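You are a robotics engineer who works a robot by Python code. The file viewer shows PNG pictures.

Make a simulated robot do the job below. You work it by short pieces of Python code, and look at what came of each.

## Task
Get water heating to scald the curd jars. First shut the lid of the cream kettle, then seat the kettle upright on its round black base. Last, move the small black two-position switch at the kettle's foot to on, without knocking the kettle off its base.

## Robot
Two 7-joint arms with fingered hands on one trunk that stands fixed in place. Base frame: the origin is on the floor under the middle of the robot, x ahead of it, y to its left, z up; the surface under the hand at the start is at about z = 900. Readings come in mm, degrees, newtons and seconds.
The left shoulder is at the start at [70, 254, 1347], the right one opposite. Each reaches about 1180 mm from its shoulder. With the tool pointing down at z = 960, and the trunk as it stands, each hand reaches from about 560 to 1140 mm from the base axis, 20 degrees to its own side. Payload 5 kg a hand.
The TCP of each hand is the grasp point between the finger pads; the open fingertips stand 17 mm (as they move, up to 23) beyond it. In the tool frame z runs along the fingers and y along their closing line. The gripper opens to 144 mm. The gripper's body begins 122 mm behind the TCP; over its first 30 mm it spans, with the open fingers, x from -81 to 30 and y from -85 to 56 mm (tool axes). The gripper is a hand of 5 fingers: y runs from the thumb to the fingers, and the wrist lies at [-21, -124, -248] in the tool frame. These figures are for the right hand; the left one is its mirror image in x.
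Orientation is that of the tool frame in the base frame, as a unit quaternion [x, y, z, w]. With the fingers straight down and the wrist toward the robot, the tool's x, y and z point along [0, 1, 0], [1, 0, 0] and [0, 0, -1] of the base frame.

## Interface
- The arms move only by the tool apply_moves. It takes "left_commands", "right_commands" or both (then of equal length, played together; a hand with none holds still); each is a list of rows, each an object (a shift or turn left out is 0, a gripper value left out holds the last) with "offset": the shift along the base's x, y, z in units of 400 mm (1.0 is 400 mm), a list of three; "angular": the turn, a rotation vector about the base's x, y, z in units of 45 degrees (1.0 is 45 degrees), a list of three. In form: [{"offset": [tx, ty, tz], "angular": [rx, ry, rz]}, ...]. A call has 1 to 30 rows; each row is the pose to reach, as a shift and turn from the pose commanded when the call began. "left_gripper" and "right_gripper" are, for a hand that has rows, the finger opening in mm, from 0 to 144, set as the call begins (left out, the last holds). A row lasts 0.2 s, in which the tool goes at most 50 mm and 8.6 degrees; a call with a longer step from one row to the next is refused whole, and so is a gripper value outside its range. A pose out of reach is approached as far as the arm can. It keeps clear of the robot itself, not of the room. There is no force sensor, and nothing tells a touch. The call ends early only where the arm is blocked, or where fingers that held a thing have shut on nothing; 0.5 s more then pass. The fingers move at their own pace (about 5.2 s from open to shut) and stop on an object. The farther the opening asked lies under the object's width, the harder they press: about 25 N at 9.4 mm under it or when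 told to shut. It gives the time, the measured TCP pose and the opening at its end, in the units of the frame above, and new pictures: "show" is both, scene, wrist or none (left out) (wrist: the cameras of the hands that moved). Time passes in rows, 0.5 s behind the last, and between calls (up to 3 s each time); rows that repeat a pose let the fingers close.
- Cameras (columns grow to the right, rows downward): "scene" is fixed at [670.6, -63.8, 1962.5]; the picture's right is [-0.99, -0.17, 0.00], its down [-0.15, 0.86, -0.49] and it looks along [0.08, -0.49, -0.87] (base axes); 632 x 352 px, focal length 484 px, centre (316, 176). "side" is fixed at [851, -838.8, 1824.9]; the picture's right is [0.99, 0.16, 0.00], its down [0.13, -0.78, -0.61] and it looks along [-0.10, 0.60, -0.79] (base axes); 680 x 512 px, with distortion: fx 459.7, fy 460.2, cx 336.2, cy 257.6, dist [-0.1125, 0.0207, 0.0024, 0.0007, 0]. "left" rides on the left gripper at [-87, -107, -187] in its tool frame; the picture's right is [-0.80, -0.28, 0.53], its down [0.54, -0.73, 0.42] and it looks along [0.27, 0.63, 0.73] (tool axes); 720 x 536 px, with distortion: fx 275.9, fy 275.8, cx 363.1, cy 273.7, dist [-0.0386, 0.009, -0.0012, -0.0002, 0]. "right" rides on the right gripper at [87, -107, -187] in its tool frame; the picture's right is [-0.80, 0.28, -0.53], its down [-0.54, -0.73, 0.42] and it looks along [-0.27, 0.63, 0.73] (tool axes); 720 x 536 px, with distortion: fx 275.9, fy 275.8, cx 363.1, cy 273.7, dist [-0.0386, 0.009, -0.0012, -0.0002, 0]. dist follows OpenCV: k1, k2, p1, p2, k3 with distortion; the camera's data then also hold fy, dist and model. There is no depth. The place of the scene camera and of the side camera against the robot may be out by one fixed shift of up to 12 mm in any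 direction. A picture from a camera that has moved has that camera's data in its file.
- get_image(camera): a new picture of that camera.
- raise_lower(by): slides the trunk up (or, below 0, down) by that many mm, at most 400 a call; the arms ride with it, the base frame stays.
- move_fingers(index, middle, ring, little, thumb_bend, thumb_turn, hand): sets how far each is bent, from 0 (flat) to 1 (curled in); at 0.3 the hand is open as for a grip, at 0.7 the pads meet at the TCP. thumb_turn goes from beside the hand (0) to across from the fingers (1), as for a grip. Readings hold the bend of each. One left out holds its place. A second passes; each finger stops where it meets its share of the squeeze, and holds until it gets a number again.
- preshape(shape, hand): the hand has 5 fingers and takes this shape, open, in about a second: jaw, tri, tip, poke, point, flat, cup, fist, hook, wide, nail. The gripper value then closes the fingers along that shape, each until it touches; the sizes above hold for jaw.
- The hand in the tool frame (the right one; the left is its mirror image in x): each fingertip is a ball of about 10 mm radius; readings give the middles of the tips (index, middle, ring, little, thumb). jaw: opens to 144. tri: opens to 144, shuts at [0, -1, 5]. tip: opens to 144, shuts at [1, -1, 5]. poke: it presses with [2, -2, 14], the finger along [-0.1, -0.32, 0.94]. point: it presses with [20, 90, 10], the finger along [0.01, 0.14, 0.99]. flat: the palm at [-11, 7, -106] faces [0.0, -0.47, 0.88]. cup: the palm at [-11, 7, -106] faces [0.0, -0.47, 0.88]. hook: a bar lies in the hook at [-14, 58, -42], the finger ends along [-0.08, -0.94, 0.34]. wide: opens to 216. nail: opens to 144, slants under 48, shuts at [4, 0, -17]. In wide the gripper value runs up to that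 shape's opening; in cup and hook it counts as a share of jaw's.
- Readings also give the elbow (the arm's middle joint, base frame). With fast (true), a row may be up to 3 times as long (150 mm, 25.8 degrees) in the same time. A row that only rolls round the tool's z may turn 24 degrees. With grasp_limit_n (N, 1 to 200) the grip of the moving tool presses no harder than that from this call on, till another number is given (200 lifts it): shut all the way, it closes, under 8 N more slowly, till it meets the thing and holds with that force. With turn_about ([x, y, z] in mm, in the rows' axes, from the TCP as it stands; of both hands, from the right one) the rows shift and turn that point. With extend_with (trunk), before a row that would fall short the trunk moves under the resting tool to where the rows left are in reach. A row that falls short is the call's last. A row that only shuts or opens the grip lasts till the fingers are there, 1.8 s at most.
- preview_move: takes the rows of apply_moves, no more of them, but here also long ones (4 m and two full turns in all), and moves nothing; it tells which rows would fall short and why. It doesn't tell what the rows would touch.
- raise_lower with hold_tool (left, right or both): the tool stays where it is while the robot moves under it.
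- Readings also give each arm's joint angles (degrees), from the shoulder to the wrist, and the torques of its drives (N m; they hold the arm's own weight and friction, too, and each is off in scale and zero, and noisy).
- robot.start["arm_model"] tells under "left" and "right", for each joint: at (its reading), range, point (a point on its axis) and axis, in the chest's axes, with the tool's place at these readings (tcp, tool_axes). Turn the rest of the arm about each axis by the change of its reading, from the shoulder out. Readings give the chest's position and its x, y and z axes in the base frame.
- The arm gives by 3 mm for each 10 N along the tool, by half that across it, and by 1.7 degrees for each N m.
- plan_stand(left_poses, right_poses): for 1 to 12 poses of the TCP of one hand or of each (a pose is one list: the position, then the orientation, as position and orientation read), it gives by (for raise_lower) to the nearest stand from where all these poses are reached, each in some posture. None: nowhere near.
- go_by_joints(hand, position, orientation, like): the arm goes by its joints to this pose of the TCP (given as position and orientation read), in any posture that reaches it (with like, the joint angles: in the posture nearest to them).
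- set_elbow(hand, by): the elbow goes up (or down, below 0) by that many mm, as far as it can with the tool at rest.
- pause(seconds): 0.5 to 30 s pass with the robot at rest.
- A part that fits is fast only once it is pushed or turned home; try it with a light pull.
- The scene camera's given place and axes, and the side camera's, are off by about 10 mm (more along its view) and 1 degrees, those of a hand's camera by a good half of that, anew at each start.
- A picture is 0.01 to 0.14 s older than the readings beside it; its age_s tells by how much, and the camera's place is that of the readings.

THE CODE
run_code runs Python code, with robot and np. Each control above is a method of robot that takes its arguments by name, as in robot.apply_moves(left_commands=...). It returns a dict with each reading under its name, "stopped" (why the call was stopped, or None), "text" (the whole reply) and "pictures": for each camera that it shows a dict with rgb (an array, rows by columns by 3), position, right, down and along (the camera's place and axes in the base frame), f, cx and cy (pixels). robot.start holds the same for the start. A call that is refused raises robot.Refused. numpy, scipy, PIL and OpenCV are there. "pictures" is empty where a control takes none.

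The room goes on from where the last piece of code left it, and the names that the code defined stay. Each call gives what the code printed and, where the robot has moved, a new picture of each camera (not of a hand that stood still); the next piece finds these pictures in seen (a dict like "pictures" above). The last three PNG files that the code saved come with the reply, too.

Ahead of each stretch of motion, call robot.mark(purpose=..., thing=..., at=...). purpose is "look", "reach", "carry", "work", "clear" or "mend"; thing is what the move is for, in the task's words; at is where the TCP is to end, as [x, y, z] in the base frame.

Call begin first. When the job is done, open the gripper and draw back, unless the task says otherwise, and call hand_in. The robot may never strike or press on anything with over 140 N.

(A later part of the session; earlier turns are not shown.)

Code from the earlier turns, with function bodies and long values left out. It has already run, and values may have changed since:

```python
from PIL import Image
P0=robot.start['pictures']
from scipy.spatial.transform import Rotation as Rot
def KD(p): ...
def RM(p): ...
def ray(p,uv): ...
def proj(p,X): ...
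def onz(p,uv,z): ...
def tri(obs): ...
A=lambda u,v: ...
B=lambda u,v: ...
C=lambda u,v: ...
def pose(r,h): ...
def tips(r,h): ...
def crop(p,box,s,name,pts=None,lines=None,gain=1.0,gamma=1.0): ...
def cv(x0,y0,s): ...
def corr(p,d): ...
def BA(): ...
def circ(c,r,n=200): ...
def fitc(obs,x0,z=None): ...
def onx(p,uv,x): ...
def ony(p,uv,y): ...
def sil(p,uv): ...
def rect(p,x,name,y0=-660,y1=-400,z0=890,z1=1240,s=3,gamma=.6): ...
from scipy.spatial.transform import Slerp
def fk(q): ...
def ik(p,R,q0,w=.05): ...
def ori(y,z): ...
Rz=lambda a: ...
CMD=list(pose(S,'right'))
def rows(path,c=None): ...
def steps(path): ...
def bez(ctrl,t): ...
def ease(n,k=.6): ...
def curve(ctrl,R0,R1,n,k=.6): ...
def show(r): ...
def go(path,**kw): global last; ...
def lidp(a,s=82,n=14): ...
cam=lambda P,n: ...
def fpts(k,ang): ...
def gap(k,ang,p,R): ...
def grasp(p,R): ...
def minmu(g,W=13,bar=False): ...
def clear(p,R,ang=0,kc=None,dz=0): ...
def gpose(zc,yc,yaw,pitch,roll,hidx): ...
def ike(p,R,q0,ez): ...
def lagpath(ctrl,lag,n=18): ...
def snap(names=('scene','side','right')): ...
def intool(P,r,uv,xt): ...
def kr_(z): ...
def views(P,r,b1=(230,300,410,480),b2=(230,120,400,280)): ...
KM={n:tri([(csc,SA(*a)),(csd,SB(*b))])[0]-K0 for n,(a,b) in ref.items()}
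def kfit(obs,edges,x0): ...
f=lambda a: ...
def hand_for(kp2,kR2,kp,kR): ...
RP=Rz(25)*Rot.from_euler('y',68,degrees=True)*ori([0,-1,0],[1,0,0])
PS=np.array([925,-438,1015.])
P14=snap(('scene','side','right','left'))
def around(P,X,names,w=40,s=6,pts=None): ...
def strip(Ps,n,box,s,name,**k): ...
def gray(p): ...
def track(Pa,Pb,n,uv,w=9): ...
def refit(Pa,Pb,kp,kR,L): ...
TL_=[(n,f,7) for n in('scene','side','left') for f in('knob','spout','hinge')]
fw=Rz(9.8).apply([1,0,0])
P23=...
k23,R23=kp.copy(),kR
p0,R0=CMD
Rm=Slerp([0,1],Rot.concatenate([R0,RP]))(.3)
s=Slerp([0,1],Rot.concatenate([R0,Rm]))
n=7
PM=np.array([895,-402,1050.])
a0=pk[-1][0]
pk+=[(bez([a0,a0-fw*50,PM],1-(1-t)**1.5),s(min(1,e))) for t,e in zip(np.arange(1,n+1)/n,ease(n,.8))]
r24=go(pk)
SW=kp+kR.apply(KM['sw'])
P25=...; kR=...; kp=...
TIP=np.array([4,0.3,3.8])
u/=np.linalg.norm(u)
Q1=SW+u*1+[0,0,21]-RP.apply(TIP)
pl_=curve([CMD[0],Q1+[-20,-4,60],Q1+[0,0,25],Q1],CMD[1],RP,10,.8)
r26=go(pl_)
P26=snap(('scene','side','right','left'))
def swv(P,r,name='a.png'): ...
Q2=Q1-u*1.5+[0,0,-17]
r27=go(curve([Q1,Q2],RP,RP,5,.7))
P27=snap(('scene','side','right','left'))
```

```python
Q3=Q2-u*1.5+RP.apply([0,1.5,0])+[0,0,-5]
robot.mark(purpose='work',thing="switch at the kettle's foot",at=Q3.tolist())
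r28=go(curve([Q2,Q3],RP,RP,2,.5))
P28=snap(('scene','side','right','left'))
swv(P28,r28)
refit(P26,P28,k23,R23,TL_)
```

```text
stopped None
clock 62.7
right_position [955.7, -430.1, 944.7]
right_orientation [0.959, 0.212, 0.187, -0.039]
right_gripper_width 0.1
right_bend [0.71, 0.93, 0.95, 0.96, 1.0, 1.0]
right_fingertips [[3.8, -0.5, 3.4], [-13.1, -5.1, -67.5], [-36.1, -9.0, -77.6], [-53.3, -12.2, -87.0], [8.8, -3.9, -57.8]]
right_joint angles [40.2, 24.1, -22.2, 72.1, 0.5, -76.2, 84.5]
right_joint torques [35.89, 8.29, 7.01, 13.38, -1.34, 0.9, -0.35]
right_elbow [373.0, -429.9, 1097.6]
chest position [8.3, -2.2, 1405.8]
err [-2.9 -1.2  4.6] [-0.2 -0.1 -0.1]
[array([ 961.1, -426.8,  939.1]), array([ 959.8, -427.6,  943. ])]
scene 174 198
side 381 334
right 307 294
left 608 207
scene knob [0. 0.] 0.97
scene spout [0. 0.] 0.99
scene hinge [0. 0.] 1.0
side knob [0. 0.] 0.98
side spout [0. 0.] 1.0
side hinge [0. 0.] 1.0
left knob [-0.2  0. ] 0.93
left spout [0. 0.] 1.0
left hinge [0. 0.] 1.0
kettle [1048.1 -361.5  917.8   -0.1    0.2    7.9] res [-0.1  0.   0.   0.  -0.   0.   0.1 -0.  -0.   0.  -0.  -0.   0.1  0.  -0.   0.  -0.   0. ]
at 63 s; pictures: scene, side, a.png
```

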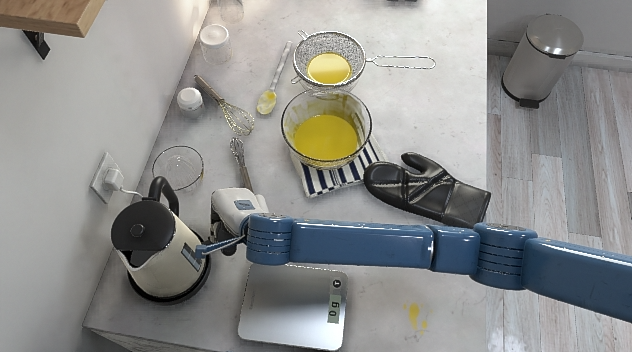

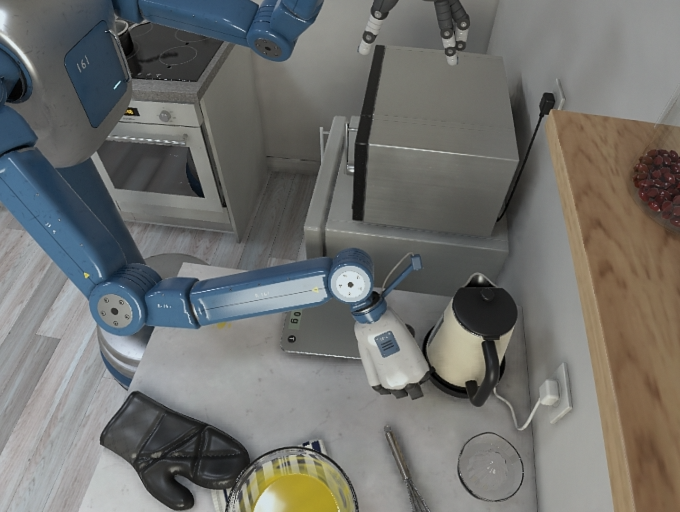

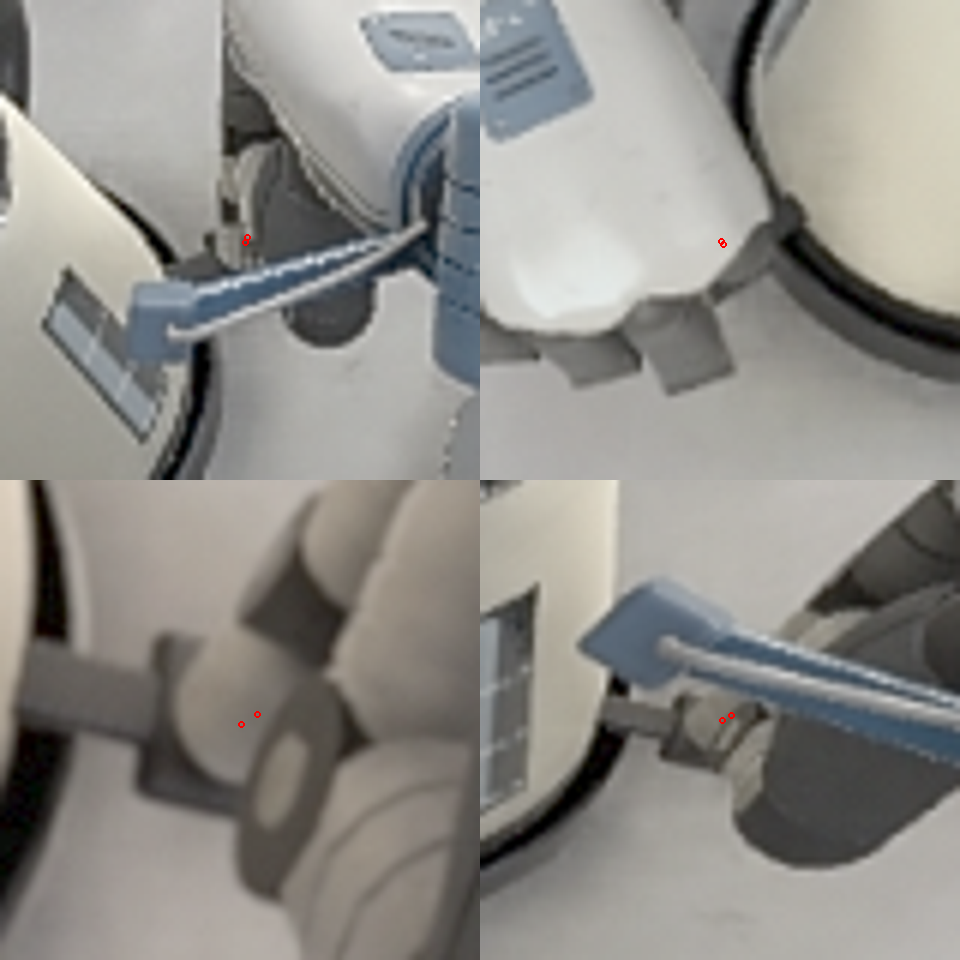

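```python
robot.mark(purpose='clear',thing="switch at the kettle's foot",at=PS.tolist())
r29=go(curve([Q3,Q3+[0,0,35],PS],RP,RP,6,.7))
P29=snap(('scene','side','right','left'))
swv(P29,r29)
refit(P26,P29,k23,R23,TL_)
strip((P14,P29),'right',(0,90,400,450),2,'b.png')
strip((P25,P29),'left',(520,130,680,300),5,'c.png')
```

```text
stopped None
clock 64.4
right_position [923.2, -436.7, 1016.9]
right_orientation [0.959, 0.212, 0.187, -0.039]
right_gripper_width 0.1
right_bend [0.71, 0.93, 0.95, 0.96, 1.0, 1.0]
right_fingertips [[3.3, 0.8, 4.6], [-13.1, -5.1, -67.5], [-36.1, -9.0, -77.6], [-53.3, -12.2, -87.0], [8.8, -3.9, -57.8]]
right_joint angles [39.2, 27.4, -20.0, 83.5, 3.2, -85.6, 82.5]
right_joint torques [38.77, 11.12, 9.82, 14.23, -1.79, 1.35, -0.26]
right_elbow [363.1, -460.1, 1104.1]
chest position [9.3, -1.9, 1406.7]
err [-1.8  1.3  1.9] [-0.2 -0.1 -0.1]
[array([ 961.1, -426.8,  939.1]), array([ 927.9, -435.4, 1013.9])]
scene 174 198
side 381 334
right 270 306
left 608 207
scene knob [0. 0.] 0.99
scene spout [0. 0.] 1.0
scene hinge [0. 0.] 1.0
side knob [0. 0.] 0.98
side spout [0. 0.] 1.0
side hinge [0. 0.] 1.0
left knob [0. 0.] 0.94
left spout [-0.2  0. ] 0.99
left hinge [-0.2  0. ] 1.0
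kettle [1050.4 -360.8  917.7    0.1   -0.4    7.9] res [ 0.   0.  -0.1  0.  -0.1  0.1 -0.  -0.   0.1 -0.   0.1 -0.  -0.   0.   0.2 -0.   0.1  0. ]
at 64 s; pictures: scene, right, side, a.png, b.png, c.png
```

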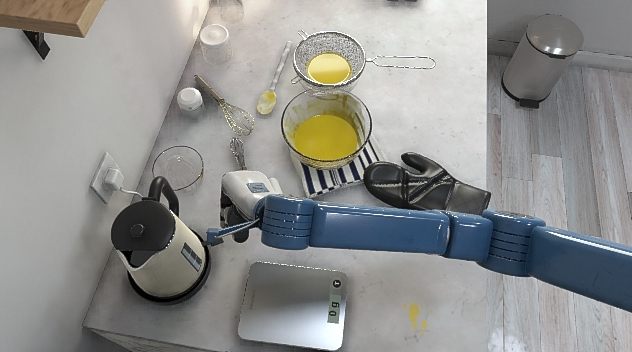

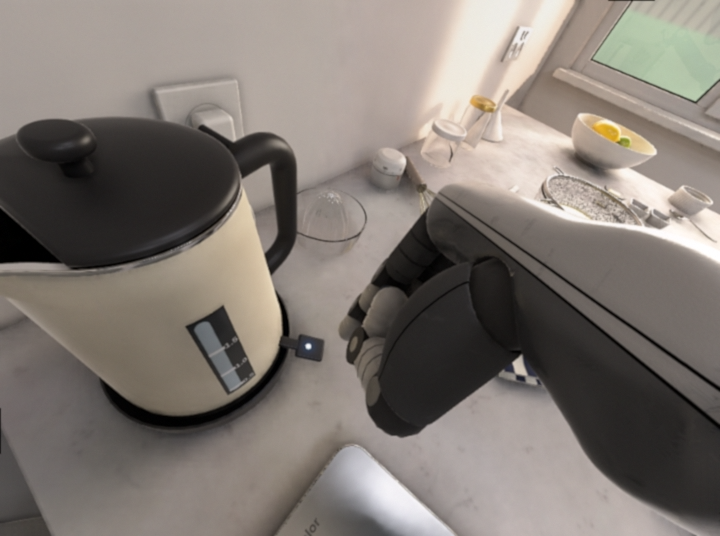

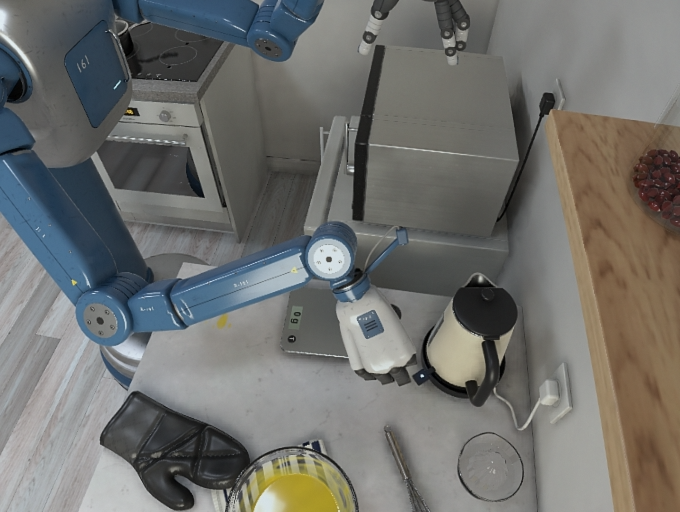

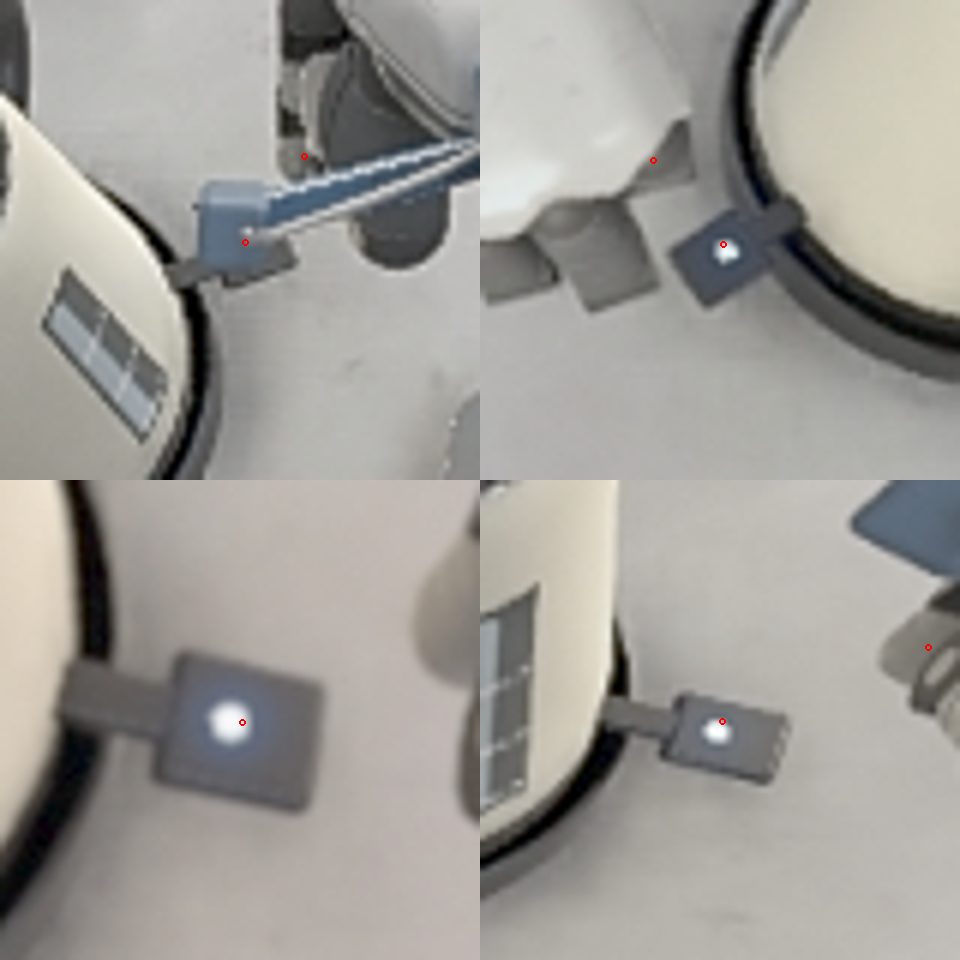

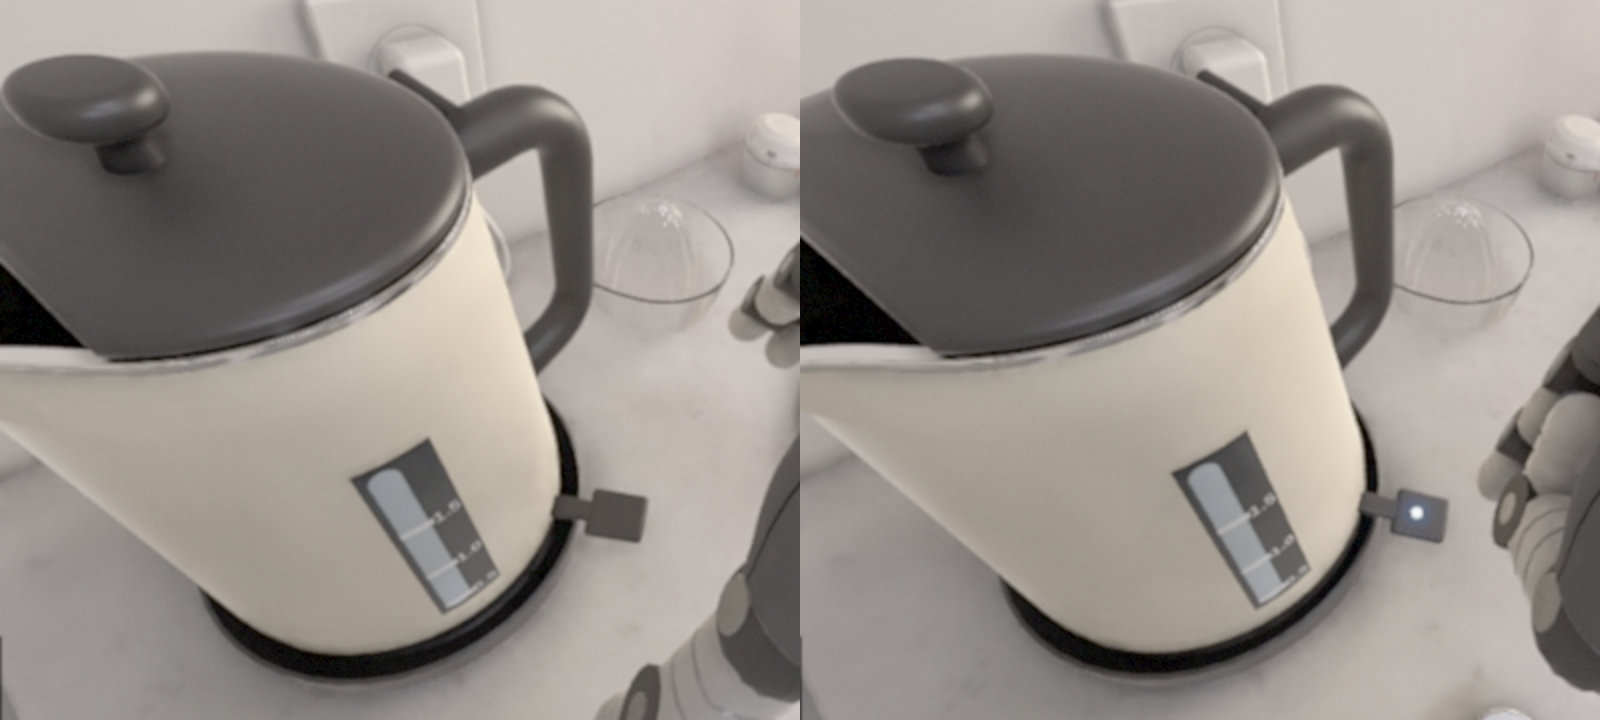

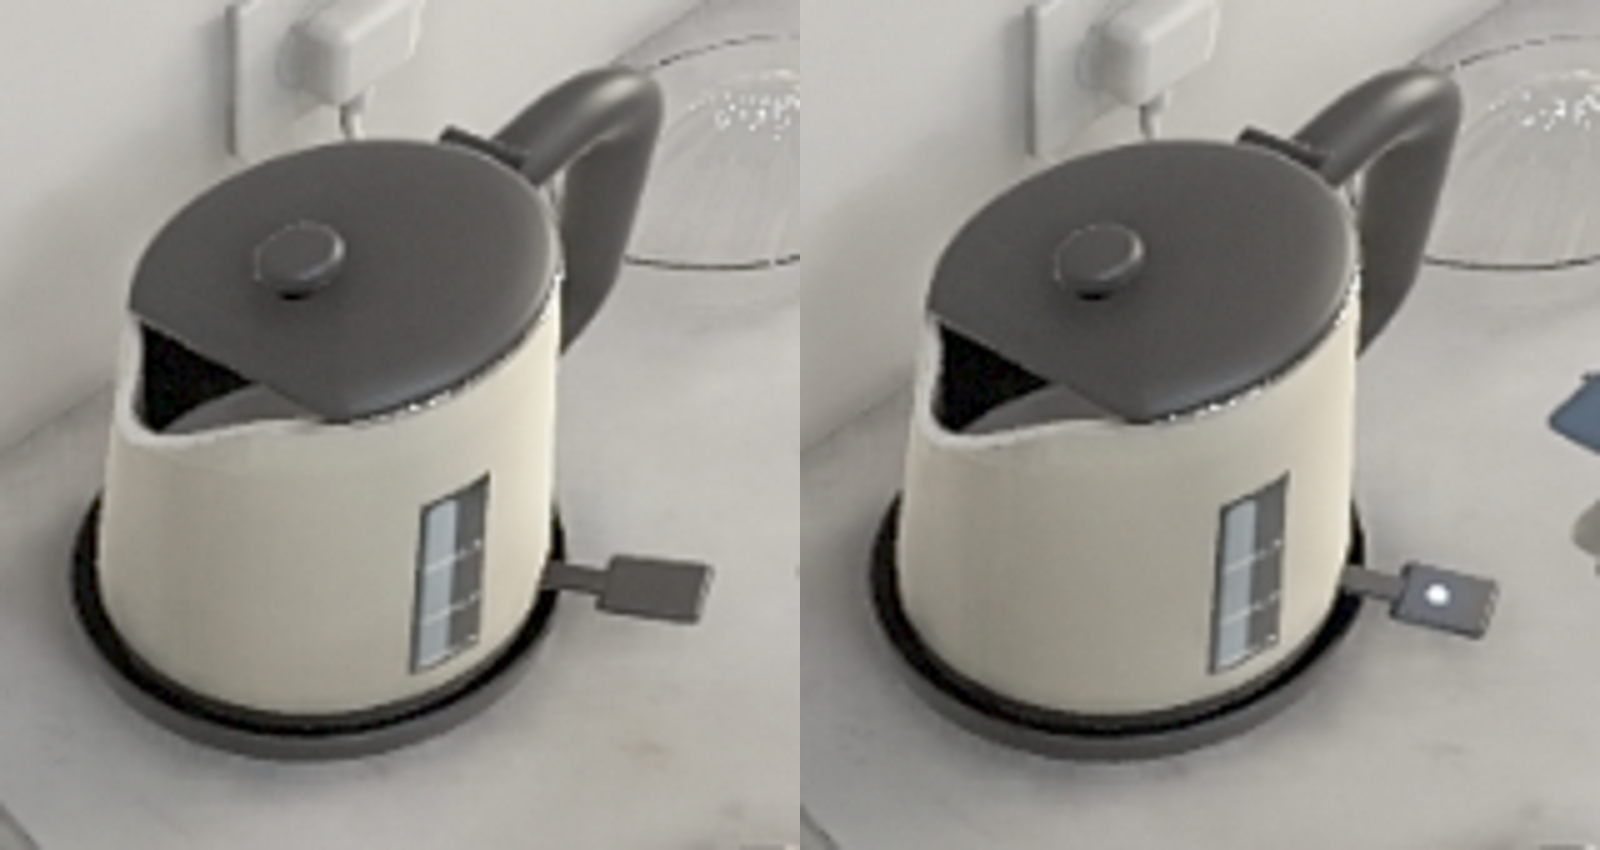

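```python
PE=np.array([760,-450,1170.])
pz=curve([CMD[0],CMD[0]+[-90,-10,60],PE],RP,RP,8,.8)
t=robot.preview_move(right_commands=rows(pz))['text'];print(t,steps(pz).max(0))
if t.startswith('every'):
    robot.mark(purpose='clear',thing='cream kettle',at=PE.tolist())
    r30=go(pz)
    r31=robot.preshape(shape='jaw',hand='right');show(r31)
    P31=snap(('scene','side','right','left'))
    refit(P26,P31,k23,R23,TL_)
    Image.fromarray(np.vstack([P0['scene']['rgb'],P31['scene']['rgb']])).resize((1106,1232),Image.BICUBIC).save('a.png')
    strip((P31,),'left',(520,130,680,300),5,'b.png')
```

```text
every row is in reach
right fingertips at the last pose, as now bent (base frame): [[763.0, -449.0, 1168.0], [723.0, -460.0, 1228.0], [697.0, -467.0, 1230.0], [679.0, -473.0, 1232.0], [745.0, -451.0, 1228.0]] [39.4  0. ]
stopped None
clock 66.4
right_position [759.3, -449.9, 1171.3]
right_orientation [0.958, 0.212, 0.187, -0.039]
right_gripper_width 0.1
right_bend [0.71, 0.93, 0.95, 0.96, 1.0, 1.0]
right_fingertips [[3.3, 0.8, 4.6], [-13.1, -5.1, -67.5], [-36.1, -9.0, -77.6], [-53.3, -12.2, -87.0], [8.8, -3.9, -57.8]]
right_joint angles [33.6, 37.2, -10.4, 115.4, 12.3, -110.6, 80.7]
right_joint torques [30.04, 14.89, 10.53, 9.39, -1.6, 1.34, -0.22]
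right_elbow [307.2, -532.4, 1112.1]
chest position [9.6, -1.8, 1405.1]
err [-0.7  0.1  1.3] [-0.2 -0.1 -0.1]
stopped None
clock 67.3
right_position [759.7, -450.0, 1170.9]
right_orientation [0.959, 0.213, 0.185, -0.039]
right_gripper_width 136.4
right_bend [0.33, 0.32, 0.37, 0.39, 0.33, 0.98]
right_fingertips [[7.7, 74.3, 7.9], [-16.2, 78.2, 6.1], [-39.9, 69.7, 1.6], [-60.8, 69.7, -21.0], [1.2, -77.1, 4.9]]
right_joint angles [33.7, 37.2, -10.4, 115.2, 12.4, -110.7, 80.5]
right_joint torques [30.62, 15.6, 9.95, 10.05, -1.86, 1.44, -0.26]
right_elbow [308.4, -534.5, 1112.4]
chest position [10.0, -1.9, 1405.1]
err [-0.3  0.   0.9] [-0.3  0.1  0. ]
scene knob [0. 0.] 0.99
scene spout [0. 0.] 1.0
scene hinge [0. 0.] 1.0
side knob [0. 0.] 0.98
side spout [0. 0.] 1.0
side hinge [0. 0.] 1.0
left knob [0. 0.] 0.93
left spout [0. 0.] 0.99
left hinge [0. 0.] 1.0
kettle [1049.2 -361.2  917.8   -0.    -0.1    7.9] res [0. 0. 0. 0. 0. 0. 0. 0. 0. 0. 0. 0. 0. 0. 0. 0. 0. 0.]
at 68 s; pictures: scene, right, side, a.png, b.png
```

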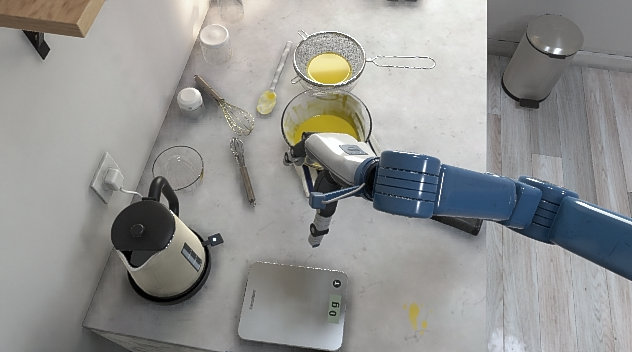

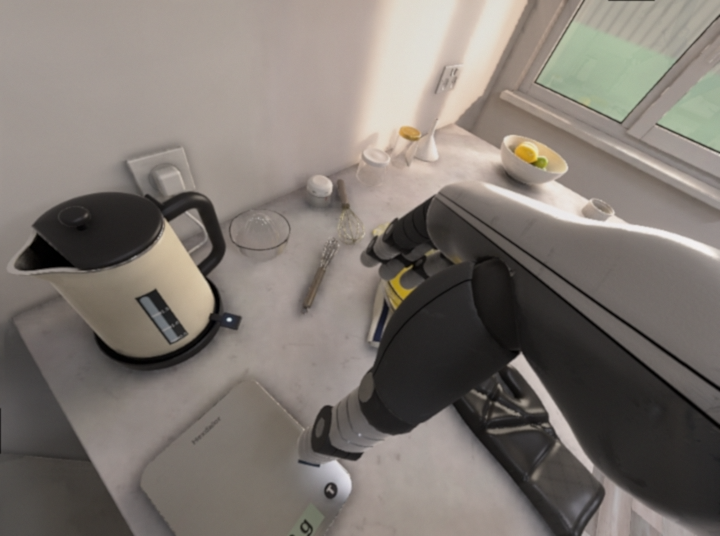

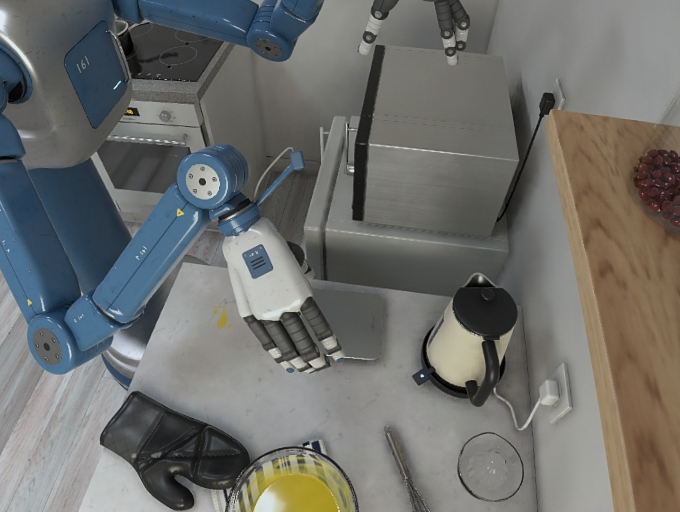

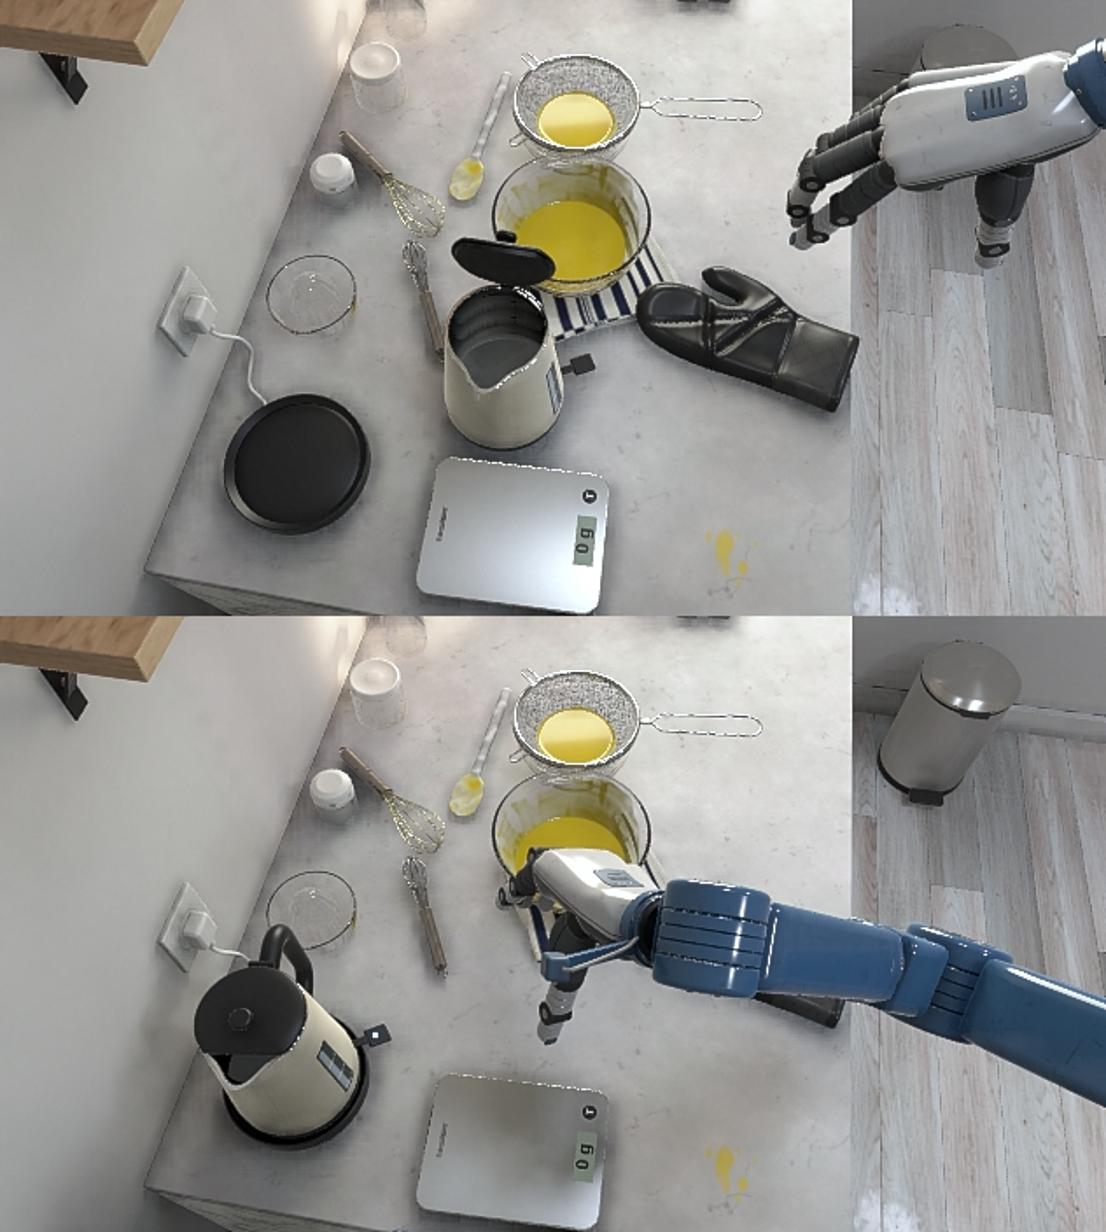

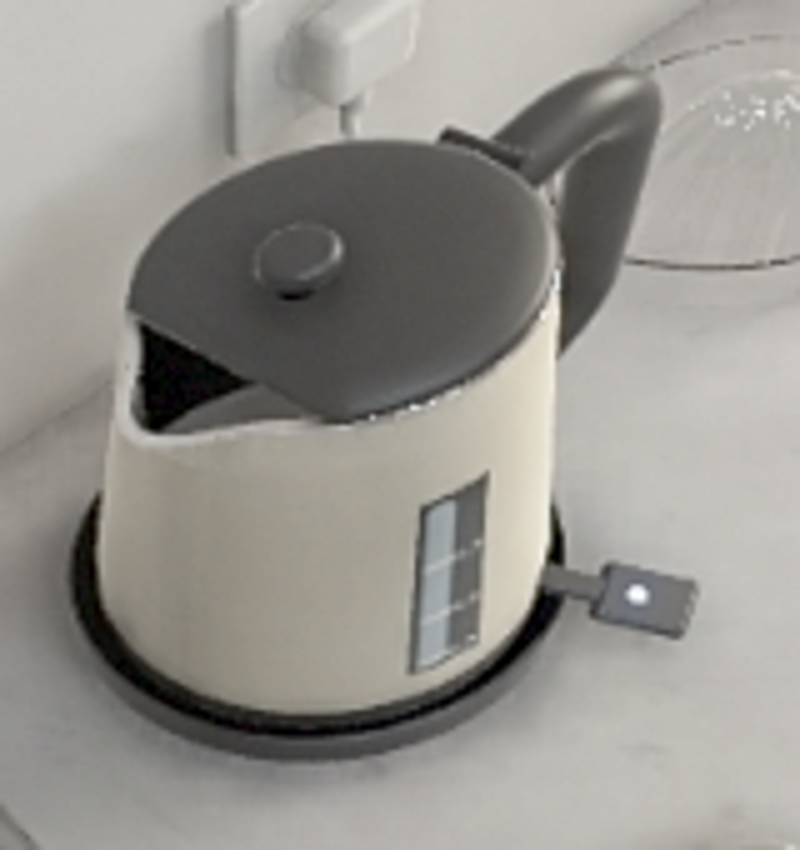

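Request:
hand_in()

```text
Handed in.
```

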